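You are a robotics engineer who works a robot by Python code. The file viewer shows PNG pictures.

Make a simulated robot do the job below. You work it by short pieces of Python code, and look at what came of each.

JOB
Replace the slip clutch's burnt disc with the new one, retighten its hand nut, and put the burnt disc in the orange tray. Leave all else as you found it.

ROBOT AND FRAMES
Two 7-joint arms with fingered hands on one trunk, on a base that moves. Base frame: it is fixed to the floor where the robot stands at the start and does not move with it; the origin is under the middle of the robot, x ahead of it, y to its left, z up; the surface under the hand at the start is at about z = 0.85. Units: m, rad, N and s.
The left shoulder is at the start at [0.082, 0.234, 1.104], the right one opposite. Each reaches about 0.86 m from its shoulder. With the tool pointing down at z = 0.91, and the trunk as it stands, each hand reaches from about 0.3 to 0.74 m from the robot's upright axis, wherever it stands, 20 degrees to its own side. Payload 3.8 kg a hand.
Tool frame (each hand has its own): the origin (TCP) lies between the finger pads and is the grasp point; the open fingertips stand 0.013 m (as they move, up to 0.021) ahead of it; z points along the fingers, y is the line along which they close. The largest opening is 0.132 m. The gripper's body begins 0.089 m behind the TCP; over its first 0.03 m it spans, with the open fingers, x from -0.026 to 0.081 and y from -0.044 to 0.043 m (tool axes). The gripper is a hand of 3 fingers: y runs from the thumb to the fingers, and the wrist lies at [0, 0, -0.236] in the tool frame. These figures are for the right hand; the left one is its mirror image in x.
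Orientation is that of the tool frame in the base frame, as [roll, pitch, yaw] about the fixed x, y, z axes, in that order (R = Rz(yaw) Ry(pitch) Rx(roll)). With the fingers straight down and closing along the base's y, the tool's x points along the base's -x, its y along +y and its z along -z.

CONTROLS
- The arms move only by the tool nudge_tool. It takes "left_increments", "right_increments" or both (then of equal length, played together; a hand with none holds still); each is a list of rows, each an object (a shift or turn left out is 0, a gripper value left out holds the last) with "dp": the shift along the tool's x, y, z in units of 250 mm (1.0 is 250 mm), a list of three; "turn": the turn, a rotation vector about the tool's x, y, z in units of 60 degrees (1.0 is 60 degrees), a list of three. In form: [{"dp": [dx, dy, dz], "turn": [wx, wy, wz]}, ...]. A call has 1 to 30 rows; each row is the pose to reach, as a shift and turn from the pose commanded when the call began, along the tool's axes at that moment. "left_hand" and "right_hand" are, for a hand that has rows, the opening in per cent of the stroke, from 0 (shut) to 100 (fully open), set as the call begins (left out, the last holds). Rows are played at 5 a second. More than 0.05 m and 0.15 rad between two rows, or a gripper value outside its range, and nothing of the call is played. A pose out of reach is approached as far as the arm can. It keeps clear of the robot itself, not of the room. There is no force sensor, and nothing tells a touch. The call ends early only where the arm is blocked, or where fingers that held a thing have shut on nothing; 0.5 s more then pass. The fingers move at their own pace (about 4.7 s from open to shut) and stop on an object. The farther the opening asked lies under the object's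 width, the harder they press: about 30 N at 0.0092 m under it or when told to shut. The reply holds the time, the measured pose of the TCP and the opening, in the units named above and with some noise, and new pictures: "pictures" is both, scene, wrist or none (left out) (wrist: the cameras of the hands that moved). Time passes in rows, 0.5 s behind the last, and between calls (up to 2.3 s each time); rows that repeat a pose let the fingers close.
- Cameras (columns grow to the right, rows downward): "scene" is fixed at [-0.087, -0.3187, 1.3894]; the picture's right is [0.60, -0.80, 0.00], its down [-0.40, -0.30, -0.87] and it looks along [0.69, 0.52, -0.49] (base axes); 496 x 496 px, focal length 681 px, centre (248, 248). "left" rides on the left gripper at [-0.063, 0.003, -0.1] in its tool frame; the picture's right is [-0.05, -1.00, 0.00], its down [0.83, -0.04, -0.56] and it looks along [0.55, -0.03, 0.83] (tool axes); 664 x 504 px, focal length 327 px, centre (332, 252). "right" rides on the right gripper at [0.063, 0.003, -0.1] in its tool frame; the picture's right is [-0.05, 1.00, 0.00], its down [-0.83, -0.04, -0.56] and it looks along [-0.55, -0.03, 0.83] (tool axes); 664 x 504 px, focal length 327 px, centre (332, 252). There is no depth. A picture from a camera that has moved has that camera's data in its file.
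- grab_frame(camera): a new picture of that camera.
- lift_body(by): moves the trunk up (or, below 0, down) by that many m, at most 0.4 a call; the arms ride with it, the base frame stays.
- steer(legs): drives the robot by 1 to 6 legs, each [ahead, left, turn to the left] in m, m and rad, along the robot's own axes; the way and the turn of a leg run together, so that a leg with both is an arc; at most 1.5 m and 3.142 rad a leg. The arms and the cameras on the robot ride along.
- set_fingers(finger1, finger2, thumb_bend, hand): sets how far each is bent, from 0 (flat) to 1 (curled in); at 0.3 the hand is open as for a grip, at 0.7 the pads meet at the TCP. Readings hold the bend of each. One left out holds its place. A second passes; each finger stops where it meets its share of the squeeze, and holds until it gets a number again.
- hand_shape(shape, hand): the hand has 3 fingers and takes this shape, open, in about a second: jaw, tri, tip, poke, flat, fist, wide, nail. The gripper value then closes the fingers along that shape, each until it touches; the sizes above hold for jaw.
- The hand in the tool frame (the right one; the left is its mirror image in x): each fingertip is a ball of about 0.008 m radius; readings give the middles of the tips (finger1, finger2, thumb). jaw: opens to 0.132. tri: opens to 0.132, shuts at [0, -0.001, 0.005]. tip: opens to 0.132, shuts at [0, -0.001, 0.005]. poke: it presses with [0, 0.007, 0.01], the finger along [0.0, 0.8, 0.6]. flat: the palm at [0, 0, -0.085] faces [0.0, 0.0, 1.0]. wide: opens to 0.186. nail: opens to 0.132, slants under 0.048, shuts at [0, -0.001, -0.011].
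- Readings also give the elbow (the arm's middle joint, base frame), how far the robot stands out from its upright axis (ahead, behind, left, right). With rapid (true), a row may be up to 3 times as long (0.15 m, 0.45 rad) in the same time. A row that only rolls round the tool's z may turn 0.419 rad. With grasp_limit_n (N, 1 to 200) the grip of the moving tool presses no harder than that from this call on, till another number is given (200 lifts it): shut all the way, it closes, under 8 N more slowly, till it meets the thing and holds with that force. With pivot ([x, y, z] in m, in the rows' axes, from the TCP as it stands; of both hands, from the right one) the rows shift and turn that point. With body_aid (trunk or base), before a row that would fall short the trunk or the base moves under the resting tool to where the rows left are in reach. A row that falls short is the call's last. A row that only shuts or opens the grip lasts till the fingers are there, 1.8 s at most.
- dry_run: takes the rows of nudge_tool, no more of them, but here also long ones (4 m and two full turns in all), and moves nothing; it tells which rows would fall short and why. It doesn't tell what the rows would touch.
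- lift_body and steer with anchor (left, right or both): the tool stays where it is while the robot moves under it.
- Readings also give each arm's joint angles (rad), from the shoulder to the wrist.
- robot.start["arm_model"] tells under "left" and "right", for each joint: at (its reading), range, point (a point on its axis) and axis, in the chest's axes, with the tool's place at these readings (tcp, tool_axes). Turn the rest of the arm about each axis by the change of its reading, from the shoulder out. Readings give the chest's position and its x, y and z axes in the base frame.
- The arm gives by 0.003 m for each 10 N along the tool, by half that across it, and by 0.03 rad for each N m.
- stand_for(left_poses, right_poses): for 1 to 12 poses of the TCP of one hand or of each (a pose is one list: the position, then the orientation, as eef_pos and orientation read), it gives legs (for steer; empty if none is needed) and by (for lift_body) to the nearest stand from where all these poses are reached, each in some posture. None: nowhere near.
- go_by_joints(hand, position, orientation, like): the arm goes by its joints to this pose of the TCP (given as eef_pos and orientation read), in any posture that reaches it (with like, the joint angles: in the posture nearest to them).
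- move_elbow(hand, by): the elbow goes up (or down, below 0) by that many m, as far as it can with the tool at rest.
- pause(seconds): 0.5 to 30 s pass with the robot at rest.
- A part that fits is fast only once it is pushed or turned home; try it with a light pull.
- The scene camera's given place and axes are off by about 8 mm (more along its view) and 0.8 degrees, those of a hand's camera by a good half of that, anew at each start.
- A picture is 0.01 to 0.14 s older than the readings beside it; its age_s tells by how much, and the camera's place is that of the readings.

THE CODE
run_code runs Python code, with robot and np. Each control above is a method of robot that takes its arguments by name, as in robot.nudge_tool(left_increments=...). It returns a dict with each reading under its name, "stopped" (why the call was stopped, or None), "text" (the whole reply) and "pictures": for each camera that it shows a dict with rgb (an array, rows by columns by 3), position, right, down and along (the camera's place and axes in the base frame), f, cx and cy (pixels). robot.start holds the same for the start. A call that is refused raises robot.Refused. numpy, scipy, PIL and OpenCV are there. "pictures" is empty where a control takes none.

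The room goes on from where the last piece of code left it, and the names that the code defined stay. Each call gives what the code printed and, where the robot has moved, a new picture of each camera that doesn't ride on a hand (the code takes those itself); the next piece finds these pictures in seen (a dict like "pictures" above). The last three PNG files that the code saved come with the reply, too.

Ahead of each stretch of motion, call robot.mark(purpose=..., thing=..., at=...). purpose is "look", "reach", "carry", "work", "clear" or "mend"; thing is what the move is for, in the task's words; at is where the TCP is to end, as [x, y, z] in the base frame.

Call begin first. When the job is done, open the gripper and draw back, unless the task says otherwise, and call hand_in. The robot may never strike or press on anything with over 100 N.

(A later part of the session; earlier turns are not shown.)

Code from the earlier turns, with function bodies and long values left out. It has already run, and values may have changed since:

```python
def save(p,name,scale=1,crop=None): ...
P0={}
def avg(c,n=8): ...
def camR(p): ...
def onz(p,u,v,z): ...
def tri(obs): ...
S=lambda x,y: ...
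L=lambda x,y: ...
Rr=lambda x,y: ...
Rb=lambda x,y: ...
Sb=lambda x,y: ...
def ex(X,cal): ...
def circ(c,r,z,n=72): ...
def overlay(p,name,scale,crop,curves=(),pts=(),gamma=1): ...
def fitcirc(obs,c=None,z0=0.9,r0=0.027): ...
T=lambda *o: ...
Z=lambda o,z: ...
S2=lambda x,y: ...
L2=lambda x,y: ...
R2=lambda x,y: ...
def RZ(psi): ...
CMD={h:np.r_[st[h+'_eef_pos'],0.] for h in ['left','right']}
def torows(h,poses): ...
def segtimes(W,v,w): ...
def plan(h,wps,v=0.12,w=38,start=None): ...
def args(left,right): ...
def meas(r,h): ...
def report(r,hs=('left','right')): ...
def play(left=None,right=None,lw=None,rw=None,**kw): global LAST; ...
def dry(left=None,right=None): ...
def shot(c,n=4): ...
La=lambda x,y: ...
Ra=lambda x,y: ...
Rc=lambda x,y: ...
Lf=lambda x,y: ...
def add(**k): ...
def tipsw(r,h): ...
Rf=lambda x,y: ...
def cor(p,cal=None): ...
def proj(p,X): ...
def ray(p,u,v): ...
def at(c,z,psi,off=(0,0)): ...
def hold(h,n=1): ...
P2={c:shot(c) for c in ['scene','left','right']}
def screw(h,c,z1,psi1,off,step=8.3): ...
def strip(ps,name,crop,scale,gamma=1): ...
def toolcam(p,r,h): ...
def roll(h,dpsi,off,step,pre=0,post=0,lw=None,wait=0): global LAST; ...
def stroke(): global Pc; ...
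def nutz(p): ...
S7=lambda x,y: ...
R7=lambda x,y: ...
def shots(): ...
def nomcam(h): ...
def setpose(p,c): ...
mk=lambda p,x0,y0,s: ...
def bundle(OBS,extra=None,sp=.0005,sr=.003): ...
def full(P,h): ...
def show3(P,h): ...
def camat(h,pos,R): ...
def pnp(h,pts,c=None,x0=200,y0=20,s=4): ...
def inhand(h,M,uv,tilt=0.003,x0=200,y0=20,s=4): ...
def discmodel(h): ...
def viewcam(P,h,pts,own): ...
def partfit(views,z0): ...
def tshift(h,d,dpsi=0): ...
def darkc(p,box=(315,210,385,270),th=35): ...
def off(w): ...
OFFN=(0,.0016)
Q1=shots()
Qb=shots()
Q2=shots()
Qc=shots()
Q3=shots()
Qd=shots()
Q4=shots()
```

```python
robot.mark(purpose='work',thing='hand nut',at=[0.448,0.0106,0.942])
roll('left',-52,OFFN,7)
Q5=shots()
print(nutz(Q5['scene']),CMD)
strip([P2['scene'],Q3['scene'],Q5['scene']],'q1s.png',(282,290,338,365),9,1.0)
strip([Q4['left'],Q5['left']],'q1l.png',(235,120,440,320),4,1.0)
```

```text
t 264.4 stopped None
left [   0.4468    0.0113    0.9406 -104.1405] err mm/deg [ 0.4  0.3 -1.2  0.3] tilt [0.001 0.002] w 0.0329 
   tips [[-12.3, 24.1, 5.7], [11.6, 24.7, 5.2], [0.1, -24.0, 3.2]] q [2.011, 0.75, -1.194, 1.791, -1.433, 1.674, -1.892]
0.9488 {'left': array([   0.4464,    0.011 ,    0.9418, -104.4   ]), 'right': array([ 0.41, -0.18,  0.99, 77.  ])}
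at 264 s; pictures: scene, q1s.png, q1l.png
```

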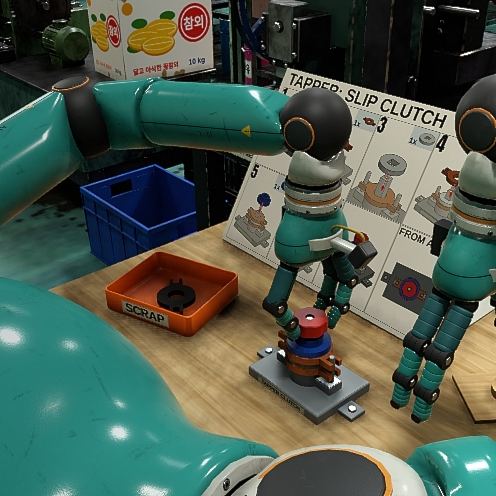

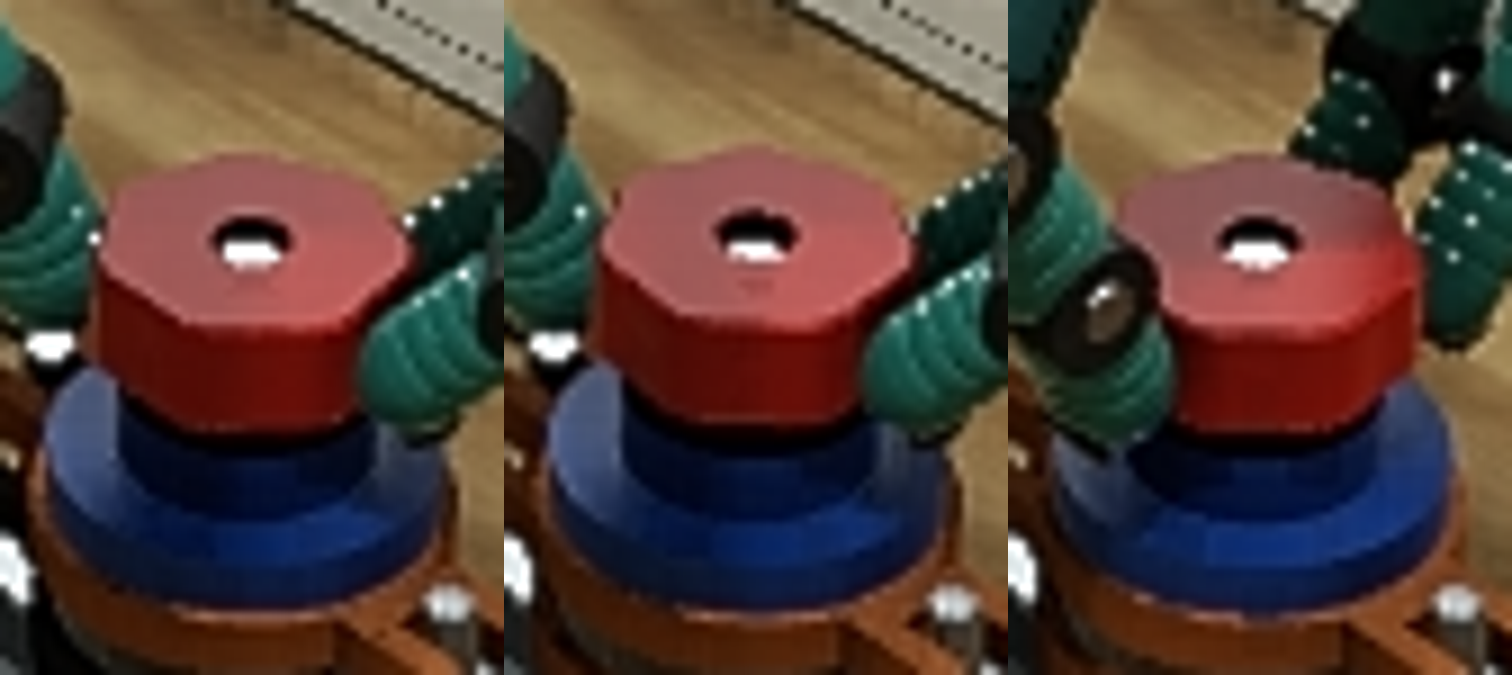

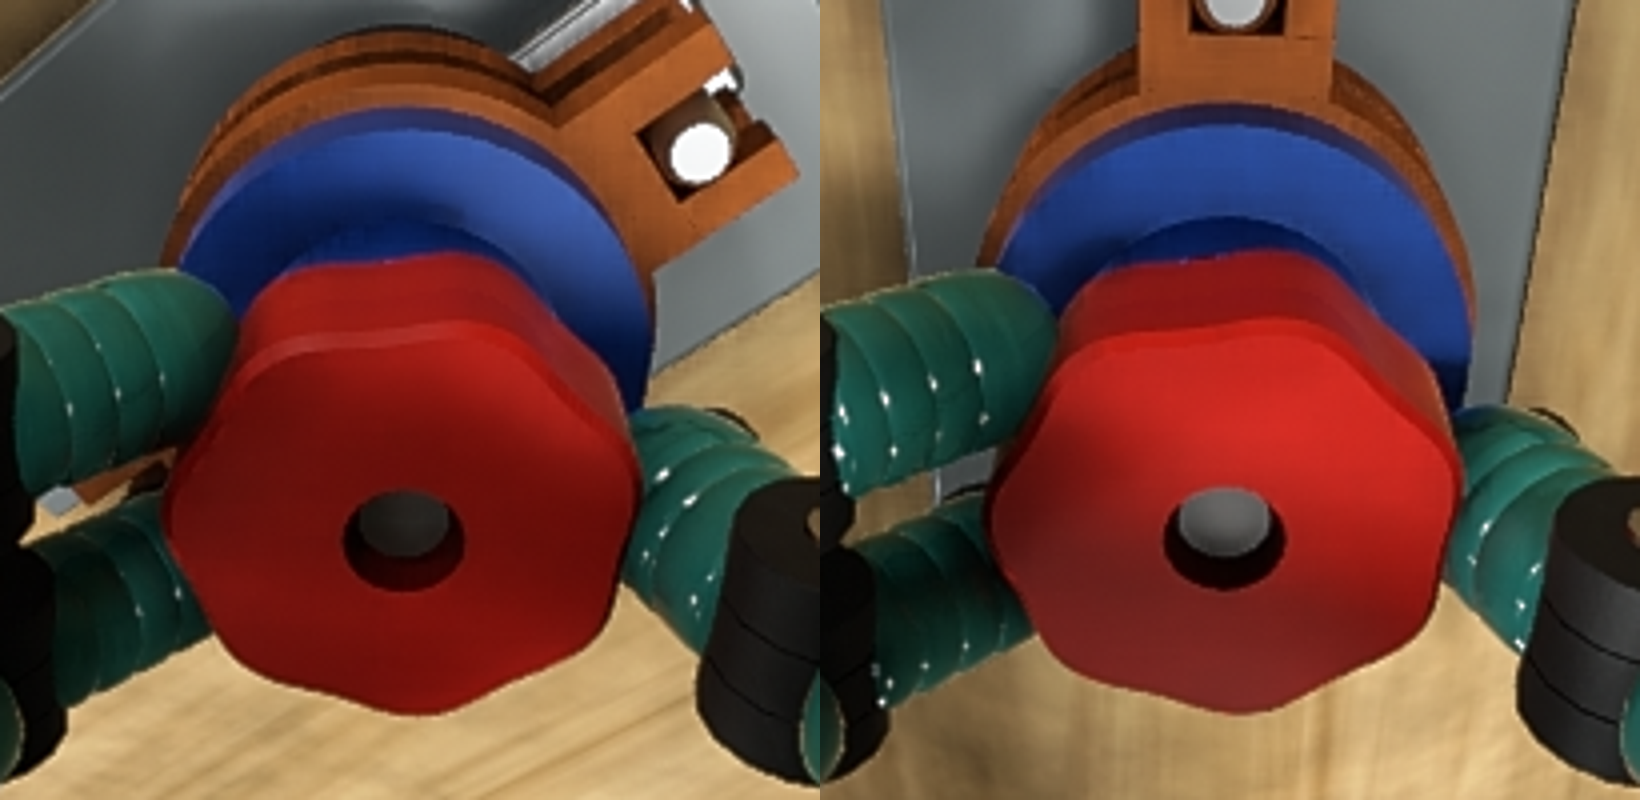

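```python
robot.mark(purpose='work',thing='hand nut',at=[0.448,0.0106,0.942])
roll('left',-30,OFFN,6)
Q6=shots()
print(nutz(Q6['scene']),CMD)
strip([P2['scene'],Q5['scene'],Q6['scene']],'q1s.png',(282,290,338,365),9,1.0)
strip([Q5['left'],Q6['left']],'q1l.png',(235,120,440,320),4,1.0)
```

```text
t 266.0 stopped None
left [   0.4481    0.0128    0.9415 -133.5905] err mm/deg [ 1.3  1.1 -0.3  0.8] tilt [-0.002 -0.001] w 0.0327 
   tips [[-12.2, 24.9, 5.1], [12.3, 23.3, 4.6], [0.1, -24.0, 3.2]] q [2.002, 0.75, -1.175, 1.791, -1.438, 1.688, -2.409]
0.949 {'left': array([   0.4468,    0.0117,    0.9418, -134.4   ]), 'right': array([ 0.41, -0.18,  0.99, 77.  ])}
at 266 s; pictures: scene, q1s.png, q1l.png
```

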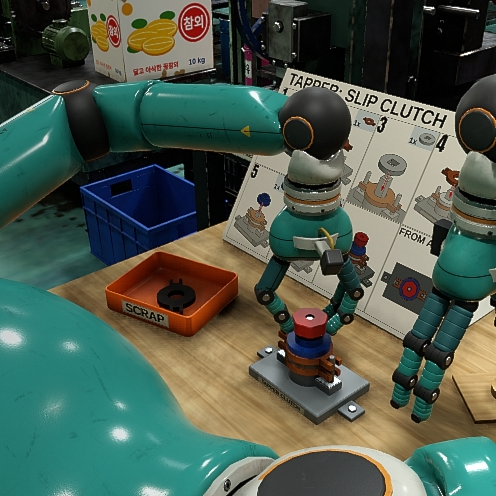

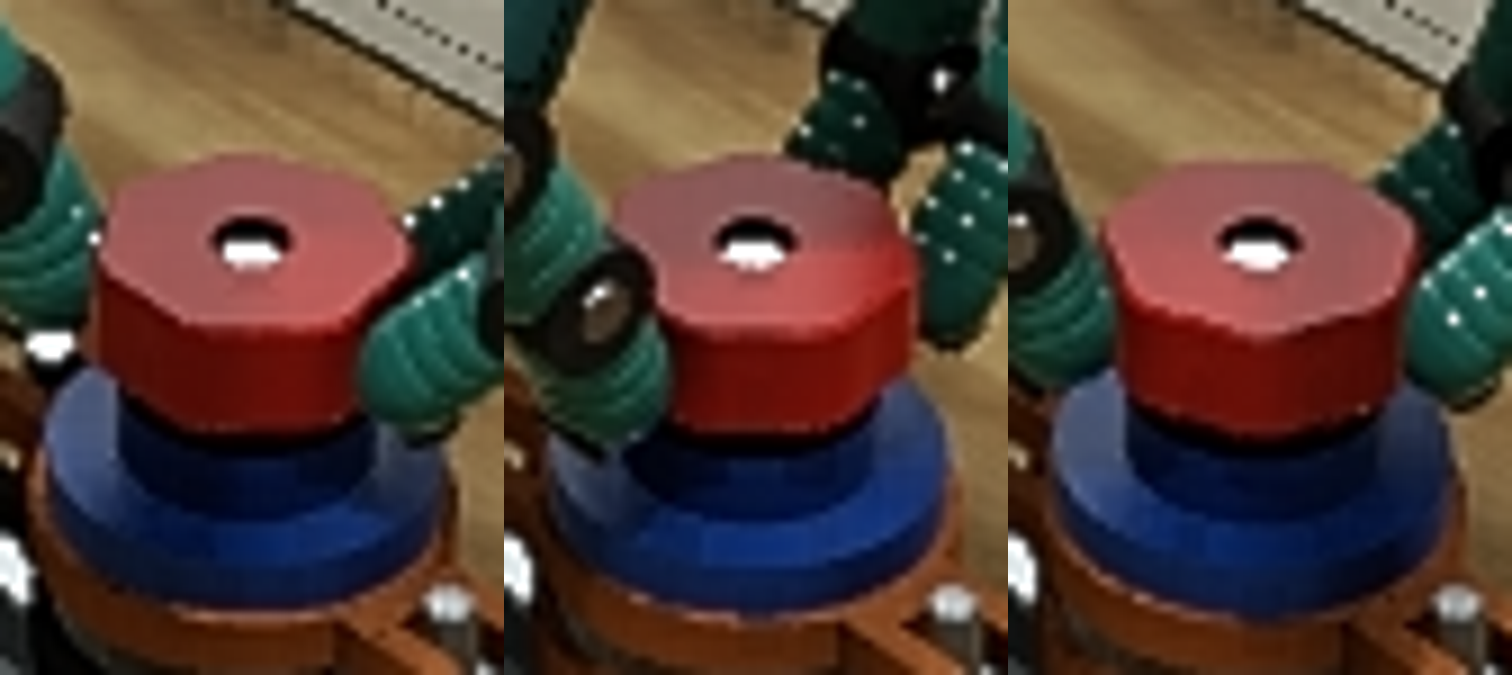

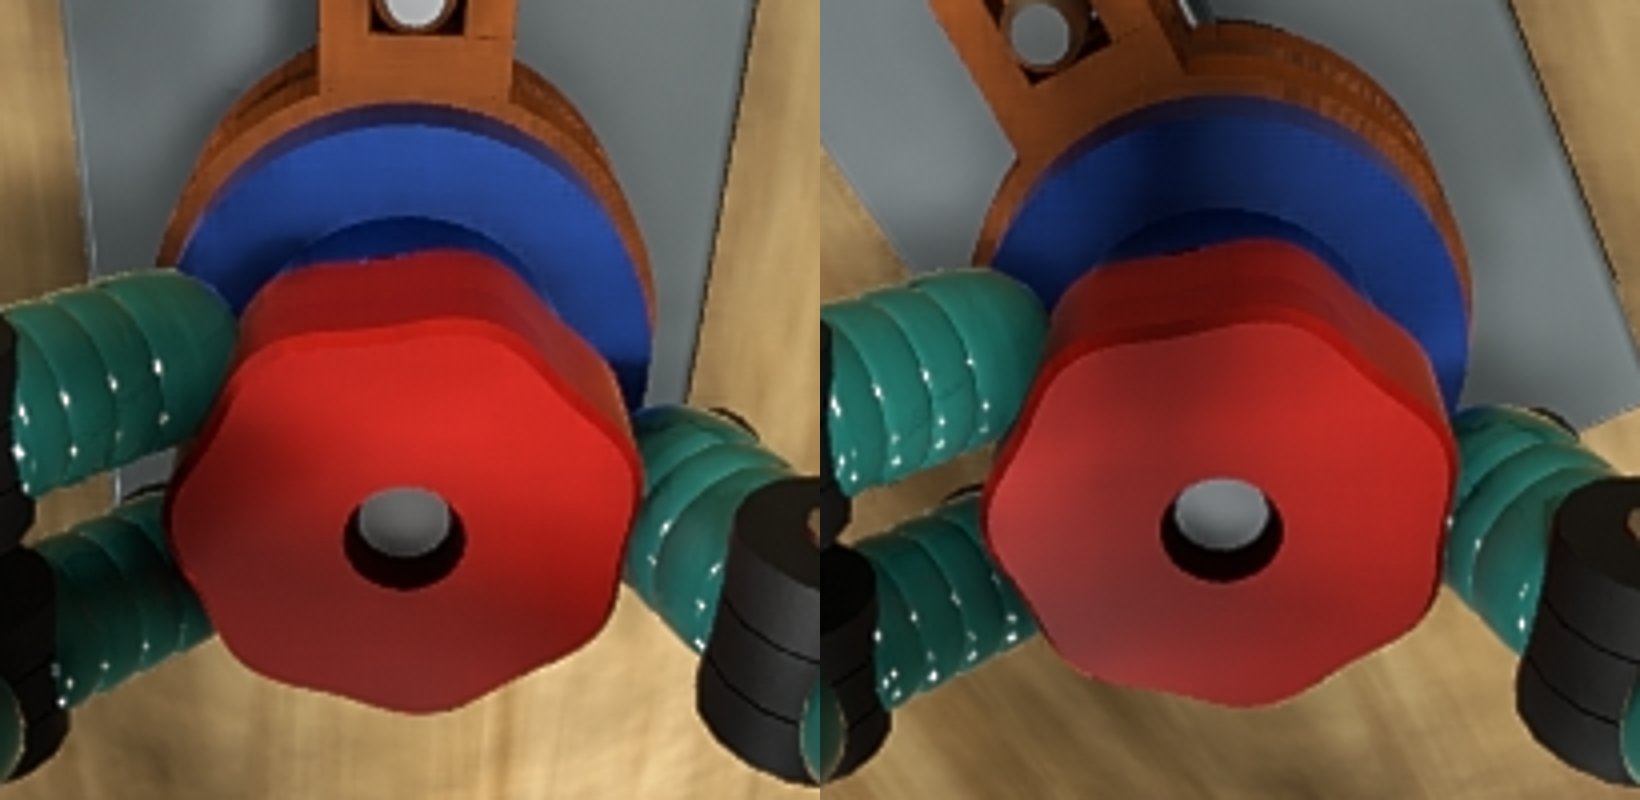

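```python
robot.mark(purpose='work',thing='hand nut',at=[0.448,0.0106,0.942])
roll('left',-22,OFFN,5)
Q7=shots()
print(nutz(Q7['scene']),CMD)
strip([P2['scene'],Q6['scene'],Q7['scene']],'q1s.png',(282,290,338,365),9,1.0)
strip([Q6['left'],Q7['left']],'q1l.png',(235,120,440,320),4,1.0)
```

```text
t 267.4 stopped None
left [   0.452     0.0142    0.9411 -155.5923] err mm/deg [ 4.7  2.1 -0.7  0.8] tilt [ 0.003 -0.   ] w 0.0313 
   tips [[-13.0, 26.1, 4.5], [12.1, 20.3, 5.2], [-0.6, -23.3, 2.7]] q [1.986, 0.747, -1.154, 1.784, -1.454, 1.705, -2.798]
0.9489 {'left': array([   0.4473,    0.0121,    0.9418, -156.4   ]), 'right': array([ 0.41, -0.18,  0.99, 77.  ])}
at 267 s; pictures: scene, q1s.png, q1l.png
```

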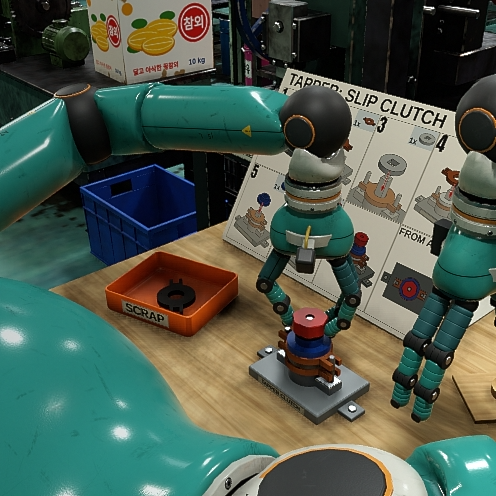

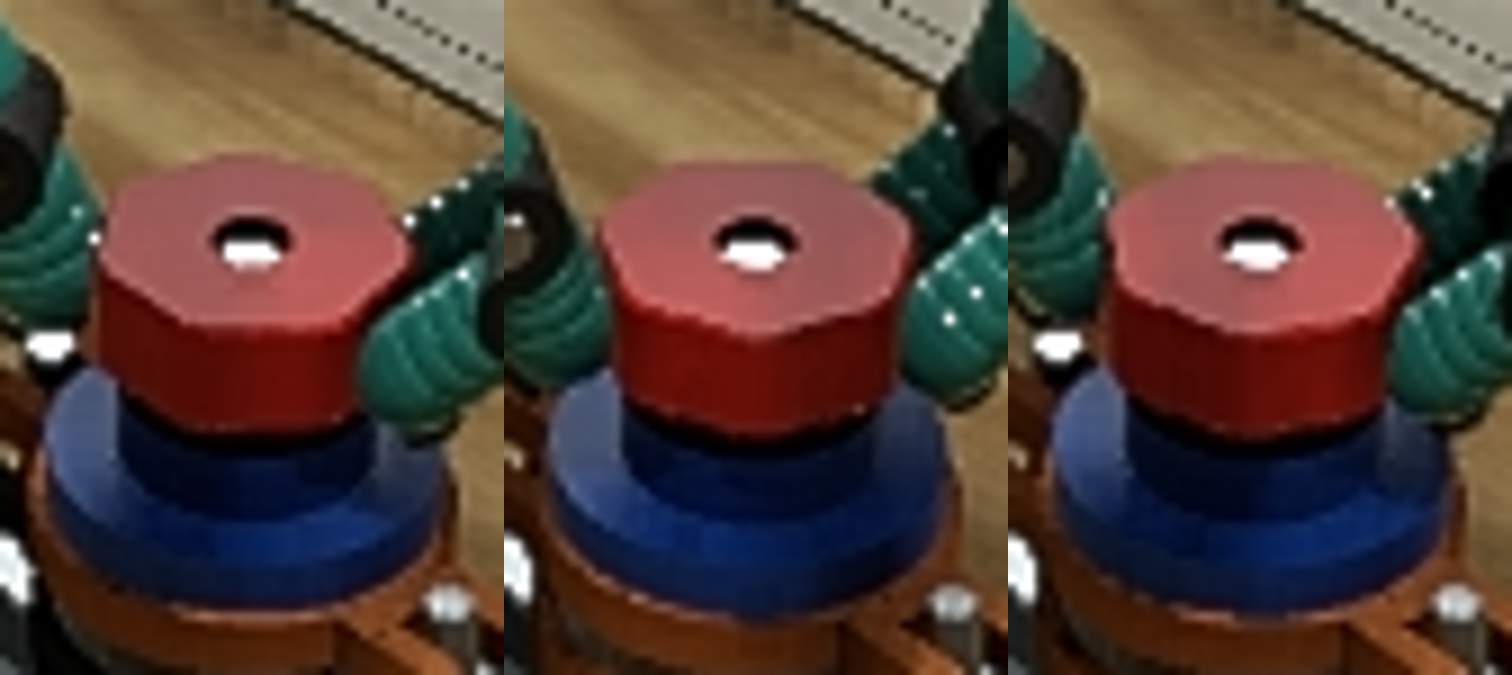

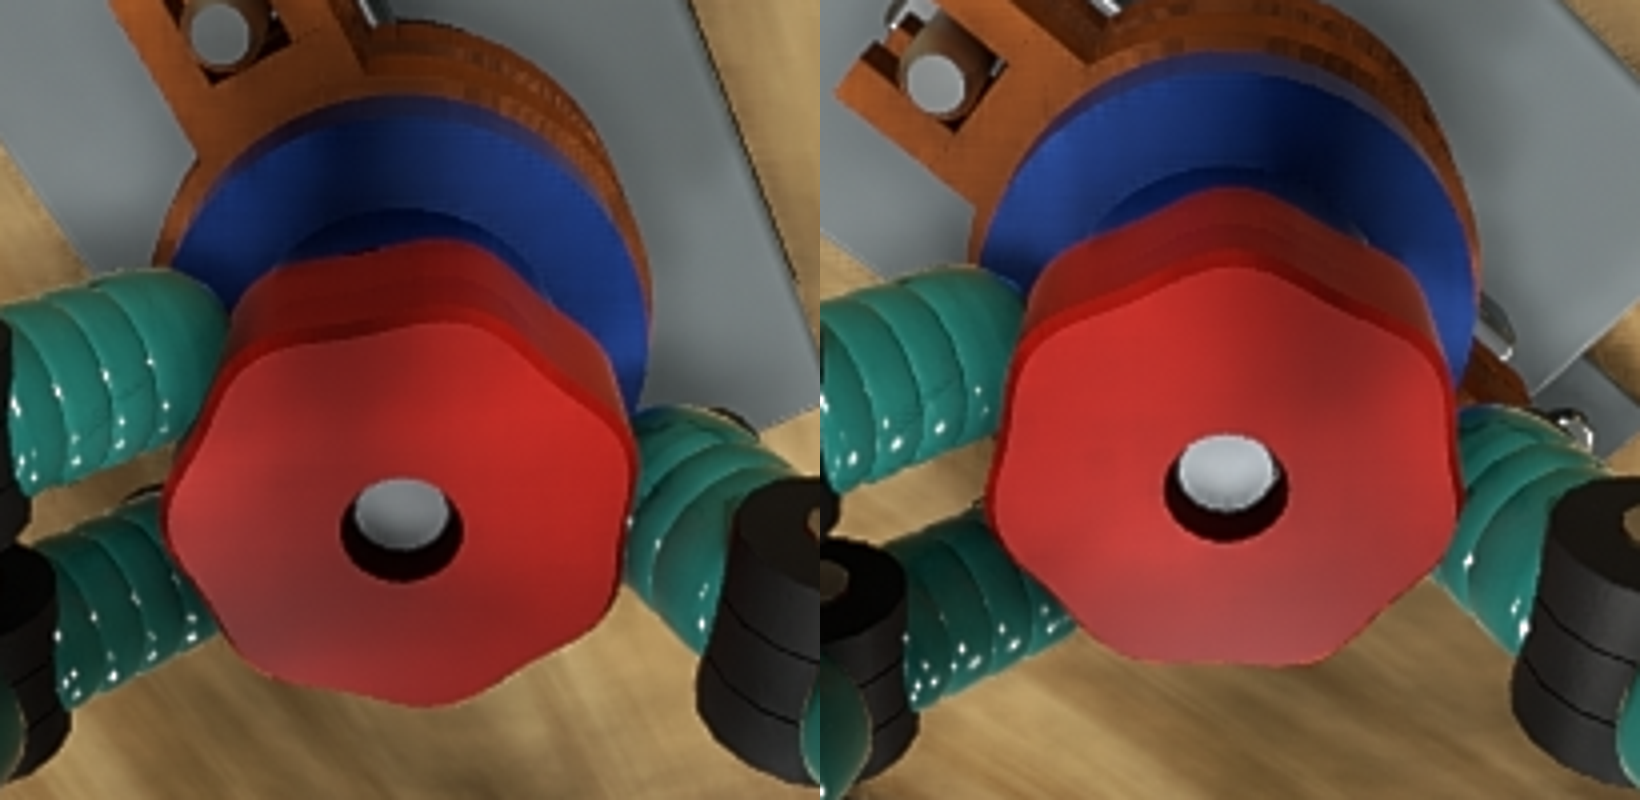

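```python
from scipy.ndimage import map_coordinates
from scipy.optimize import least_squares
# scene: bright area of the stud and dark centroid of the bore
def bore(p):
    im=p['rgb'].astype(float)[310:324,302:318]
    Y=im@[.299,.587,.114]
    return Y[:,6:10].mean(1).round(0)
L=[('P0',P0),('P2',P2),('Q3',Q3),('Q5',Q5),('Q6',Q6),('Q7',Q7)]
for n,P in L:
    try: print(n,bore(P['scene']))
    except Exception as e: print(n,e)
# left cam: fit hole and stud edges
def prof(p,c0):
    im=p['rgb'].astype(float);Y=im@[.299,.587,.114]
    x=int(round(c0[0]));return Y[int(c0[1])-20:int(c0[1])+20,x-2:x+2].mean(1)
for n,P,c in [('P2',P2,(407,530)),('Q3',Q3,(402,535)),('Q4',Q4,(404,541)),('Q5',Q5,(405,539)),('Q6',Q6,(402,530)),('Q7',Q7,(406,488))]:
    c0=(235+c[0]/4,120+c[1]/4);pr=prof(P['left'],c0);g=np.diff(pr)
    def pk(lo,hi,s):
        i=lo+np.argmax(s*g[lo:hi]);w=np.clip(s*g[i-1:i+2],0,None);return (w@np.arange(i-1,i+2))/w.sum()
    a=pk(3,12,1);b=pk(18,30,-1);d=pk(29,38,1)
    print(n,round(a,2),round(b,2),round(d,2),'gap',round(d-b,2),'frac',round((d-b)/(d-a),3))
strip([P0['scene'],P2['scene'],Q7['scene']],'q1s.png',(288,303,333,345),14,1.0)
```

```text
P0 [132. 132. 134. 156.  36.   6.  54. 255. 251. 176. 124. 119. 128. 131.]
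P2 [112. 112. 114. 134.  28.   1.  55. 255. 253. 171. 110. 105. 112. 118.]
Q3 [113. 113. 123.  75.  10.   1.  55. 252. 216. 109. 117. 102. 111. 119.]
Q5 [104. 103. 105. 120.  31.   0.  55. 255. 253. 190. 103. 109. 120. 121.]
Q6 [110. 110. 111. 127.  37.   1.  55. 255. 254. 219. 102. 107. 116. 119.]
Q7 [114. 113. 114. 130.  44.   3.  54. 255. 254. 218.  98. 104. 113. 116.]
P2 6.82 24.23 32.11 gap 7.88 frac 0.312
Q3 6.83 22.62 32.62 gap 10.01 frac 0.388
Q4 5.0 23.08 31.88 gap 8.8 frac 0.328
Q5 6.71 24.21 32.64 gap 8.43 frac 0.325
Q6 6.7 24.36 32.62 gap 8.26 frac 0.319
Q7 5.78 24.68 32.67 gap 7.99 frac 0.297
at 267 s; pictures: q1s.png
```

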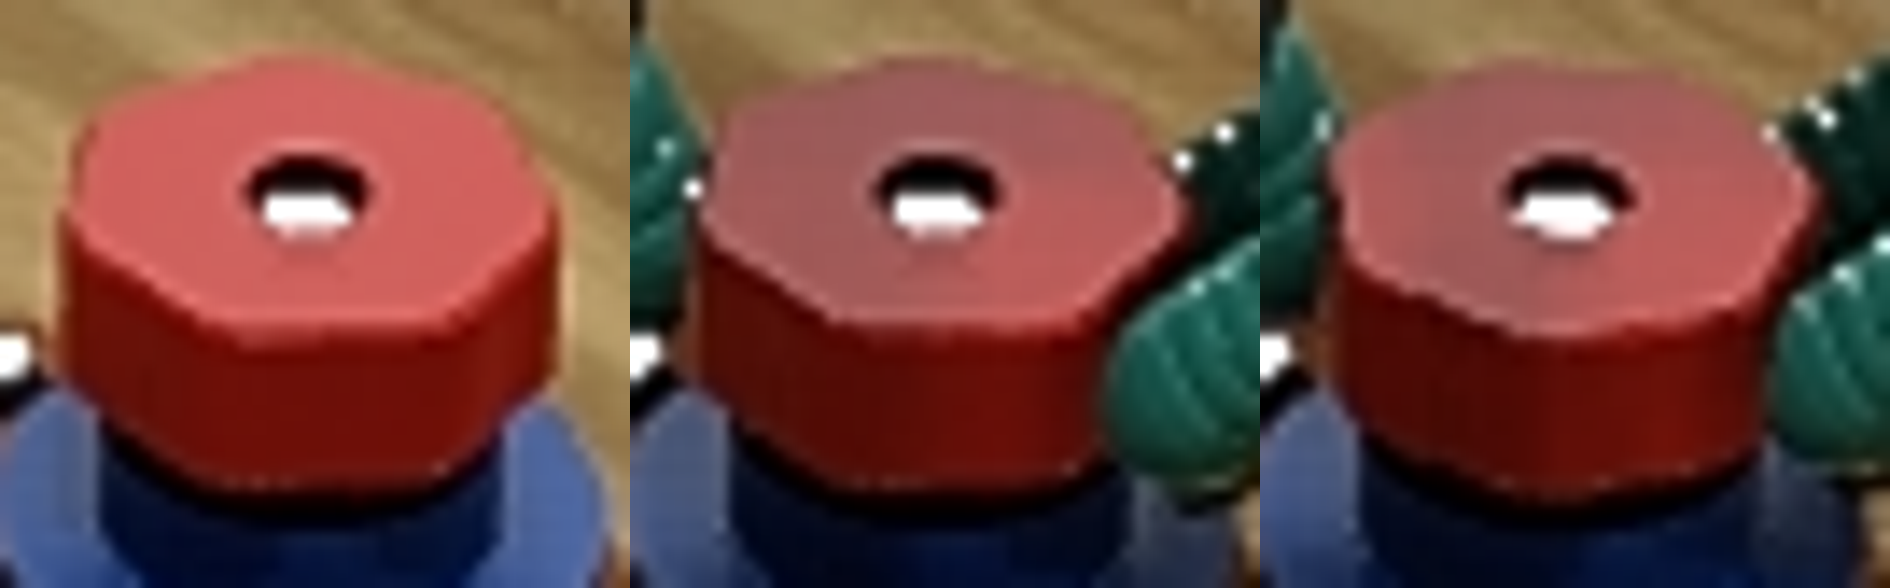

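```python
c=CMD['left'].copy()
rows=np.vstack([hold('left',4),plan('left',[[c[0],c[1],0.995,c[3]],[0.43,0.06,1.02,-135],[0.40,0.18,1.02,-95]])])
a,_=args(rows,None)
d=robot.dry_run(**a);print(len(rows),d['text'][:600])
```

```text
17 every row is in reach
left fingertips at the last pose, as now bent (base frame): [[0.426, 0.166, 1.016], [0.422, 0.19, 1.016], [0.378, 0.182, 1.018]]
at 267 s; pictures: scene
```

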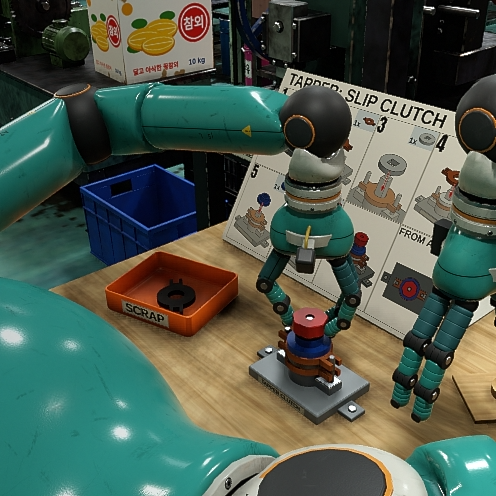

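```python
robot.mark(purpose='clear',thing='hand nut',at=[0.40,0.18,1.02])
play(rows,lw=0.132)
QF=shots()
print(bore(QF['scene']))
S0=robot.start['pictures']['scene']
strip([S0,QF['scene']],'f1.png',(0,0,496,496),2,1.0)
strip([S0,QF['scene']],'f2.png',(245,295,375,430),7,1.0)
strip([QF['left'],QF['right']],'f3.png',(0,0,664,504),1,1.0)
```

```text
t 273.3 stopped None
left [  0.401    0.1796   1.0196 -94.8587] err mm/deg [ 1.  -0.4 -0.4  0.1] tilt [-0.002 -0.002] w 0.132 
   tips [[-11.7, 74.8, 6.1], [11.7, 73.7, 5.1], [0.4, -75.1, 4.1]] q [2.047, 1.323, -1.073, 2.108, -1.162, 1.752, -1.909]
[132. 132. 134. 154.  40.   6.  54. 255. 252. 193. 112. 118. 128. 130.]
at 273 s; pictures: scene, f1.png, f2.png, f3.png
```

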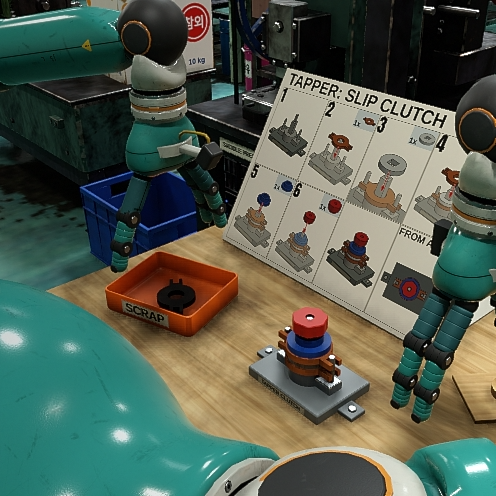

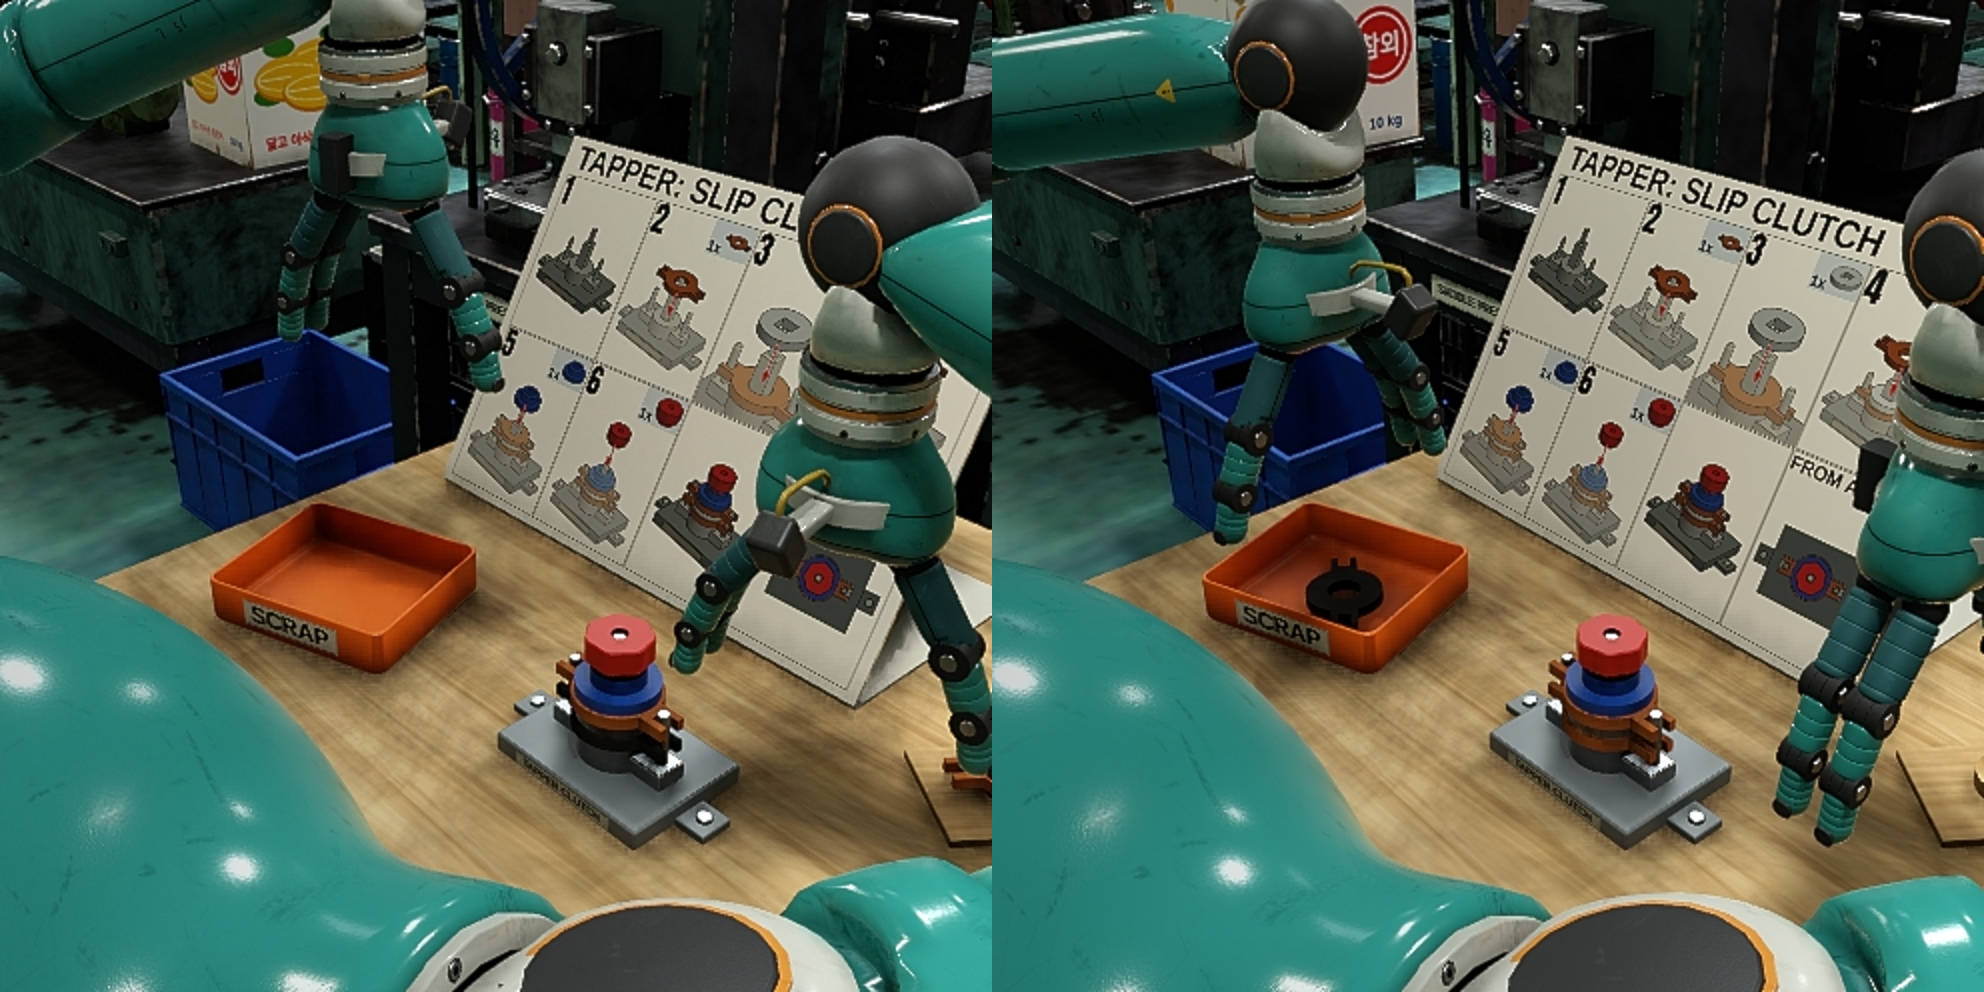

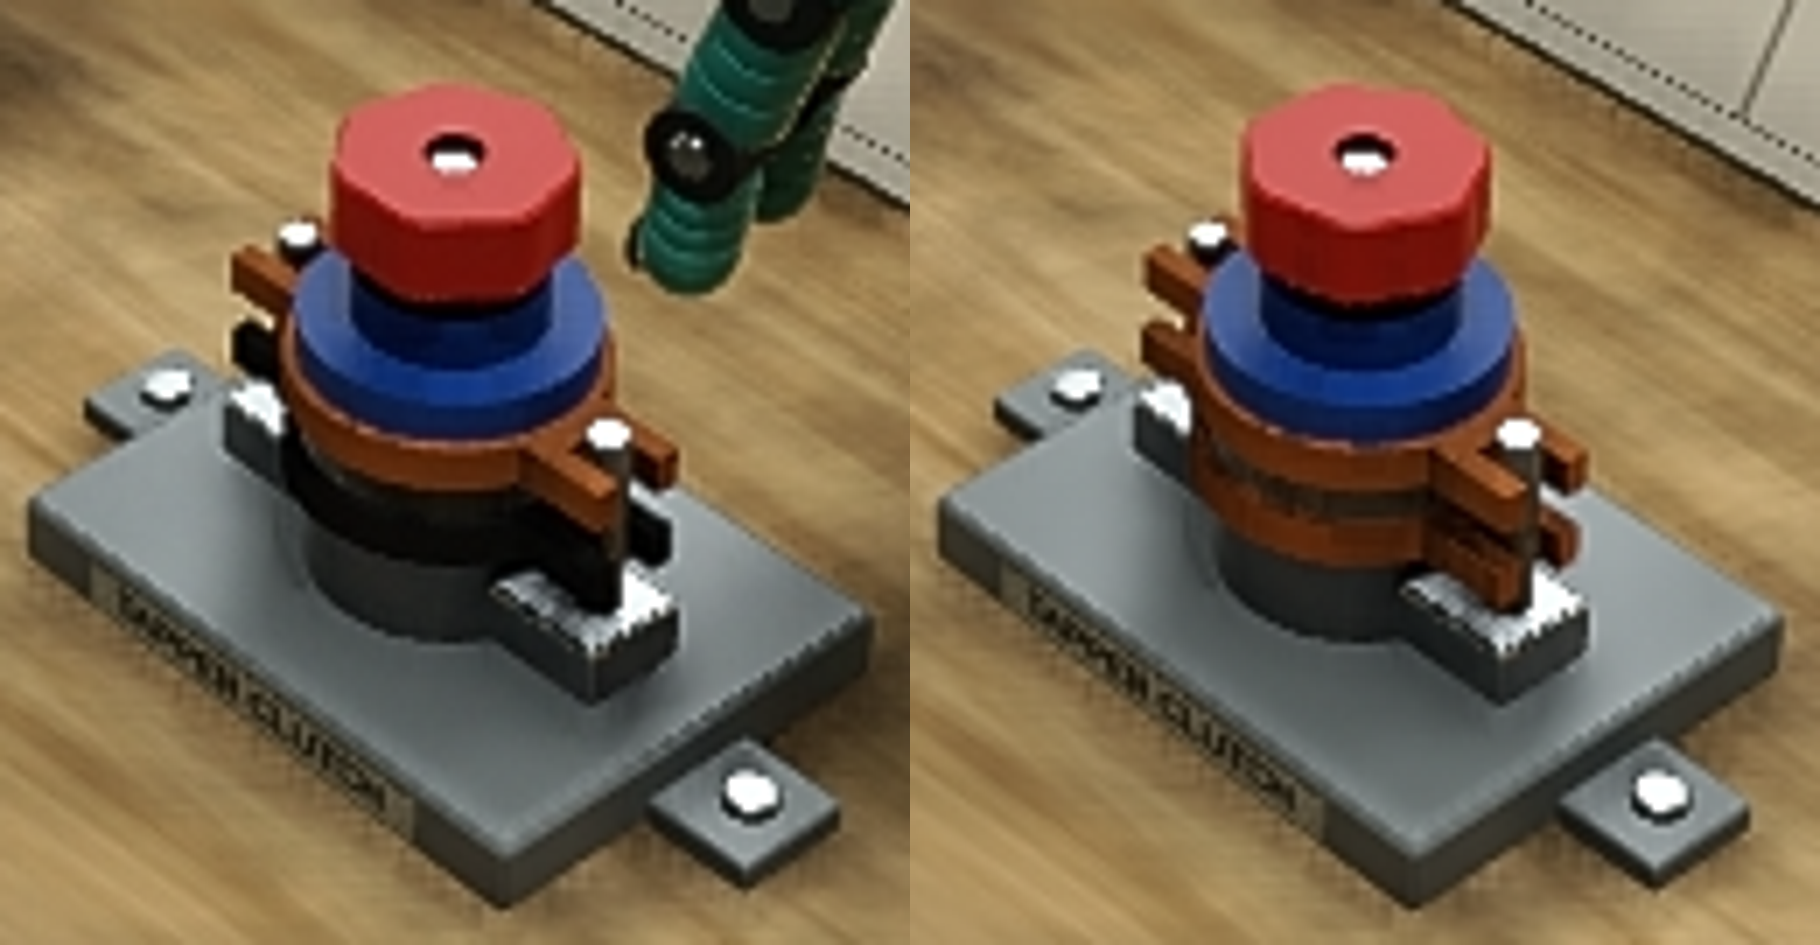

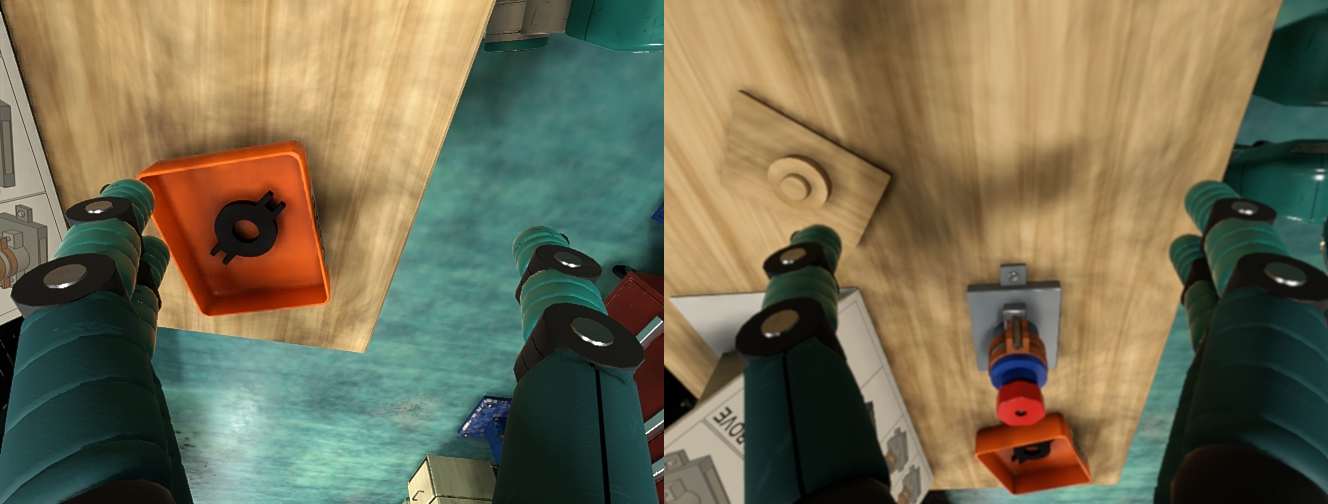

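Request:
hand_in()

```text
Handed in.
```

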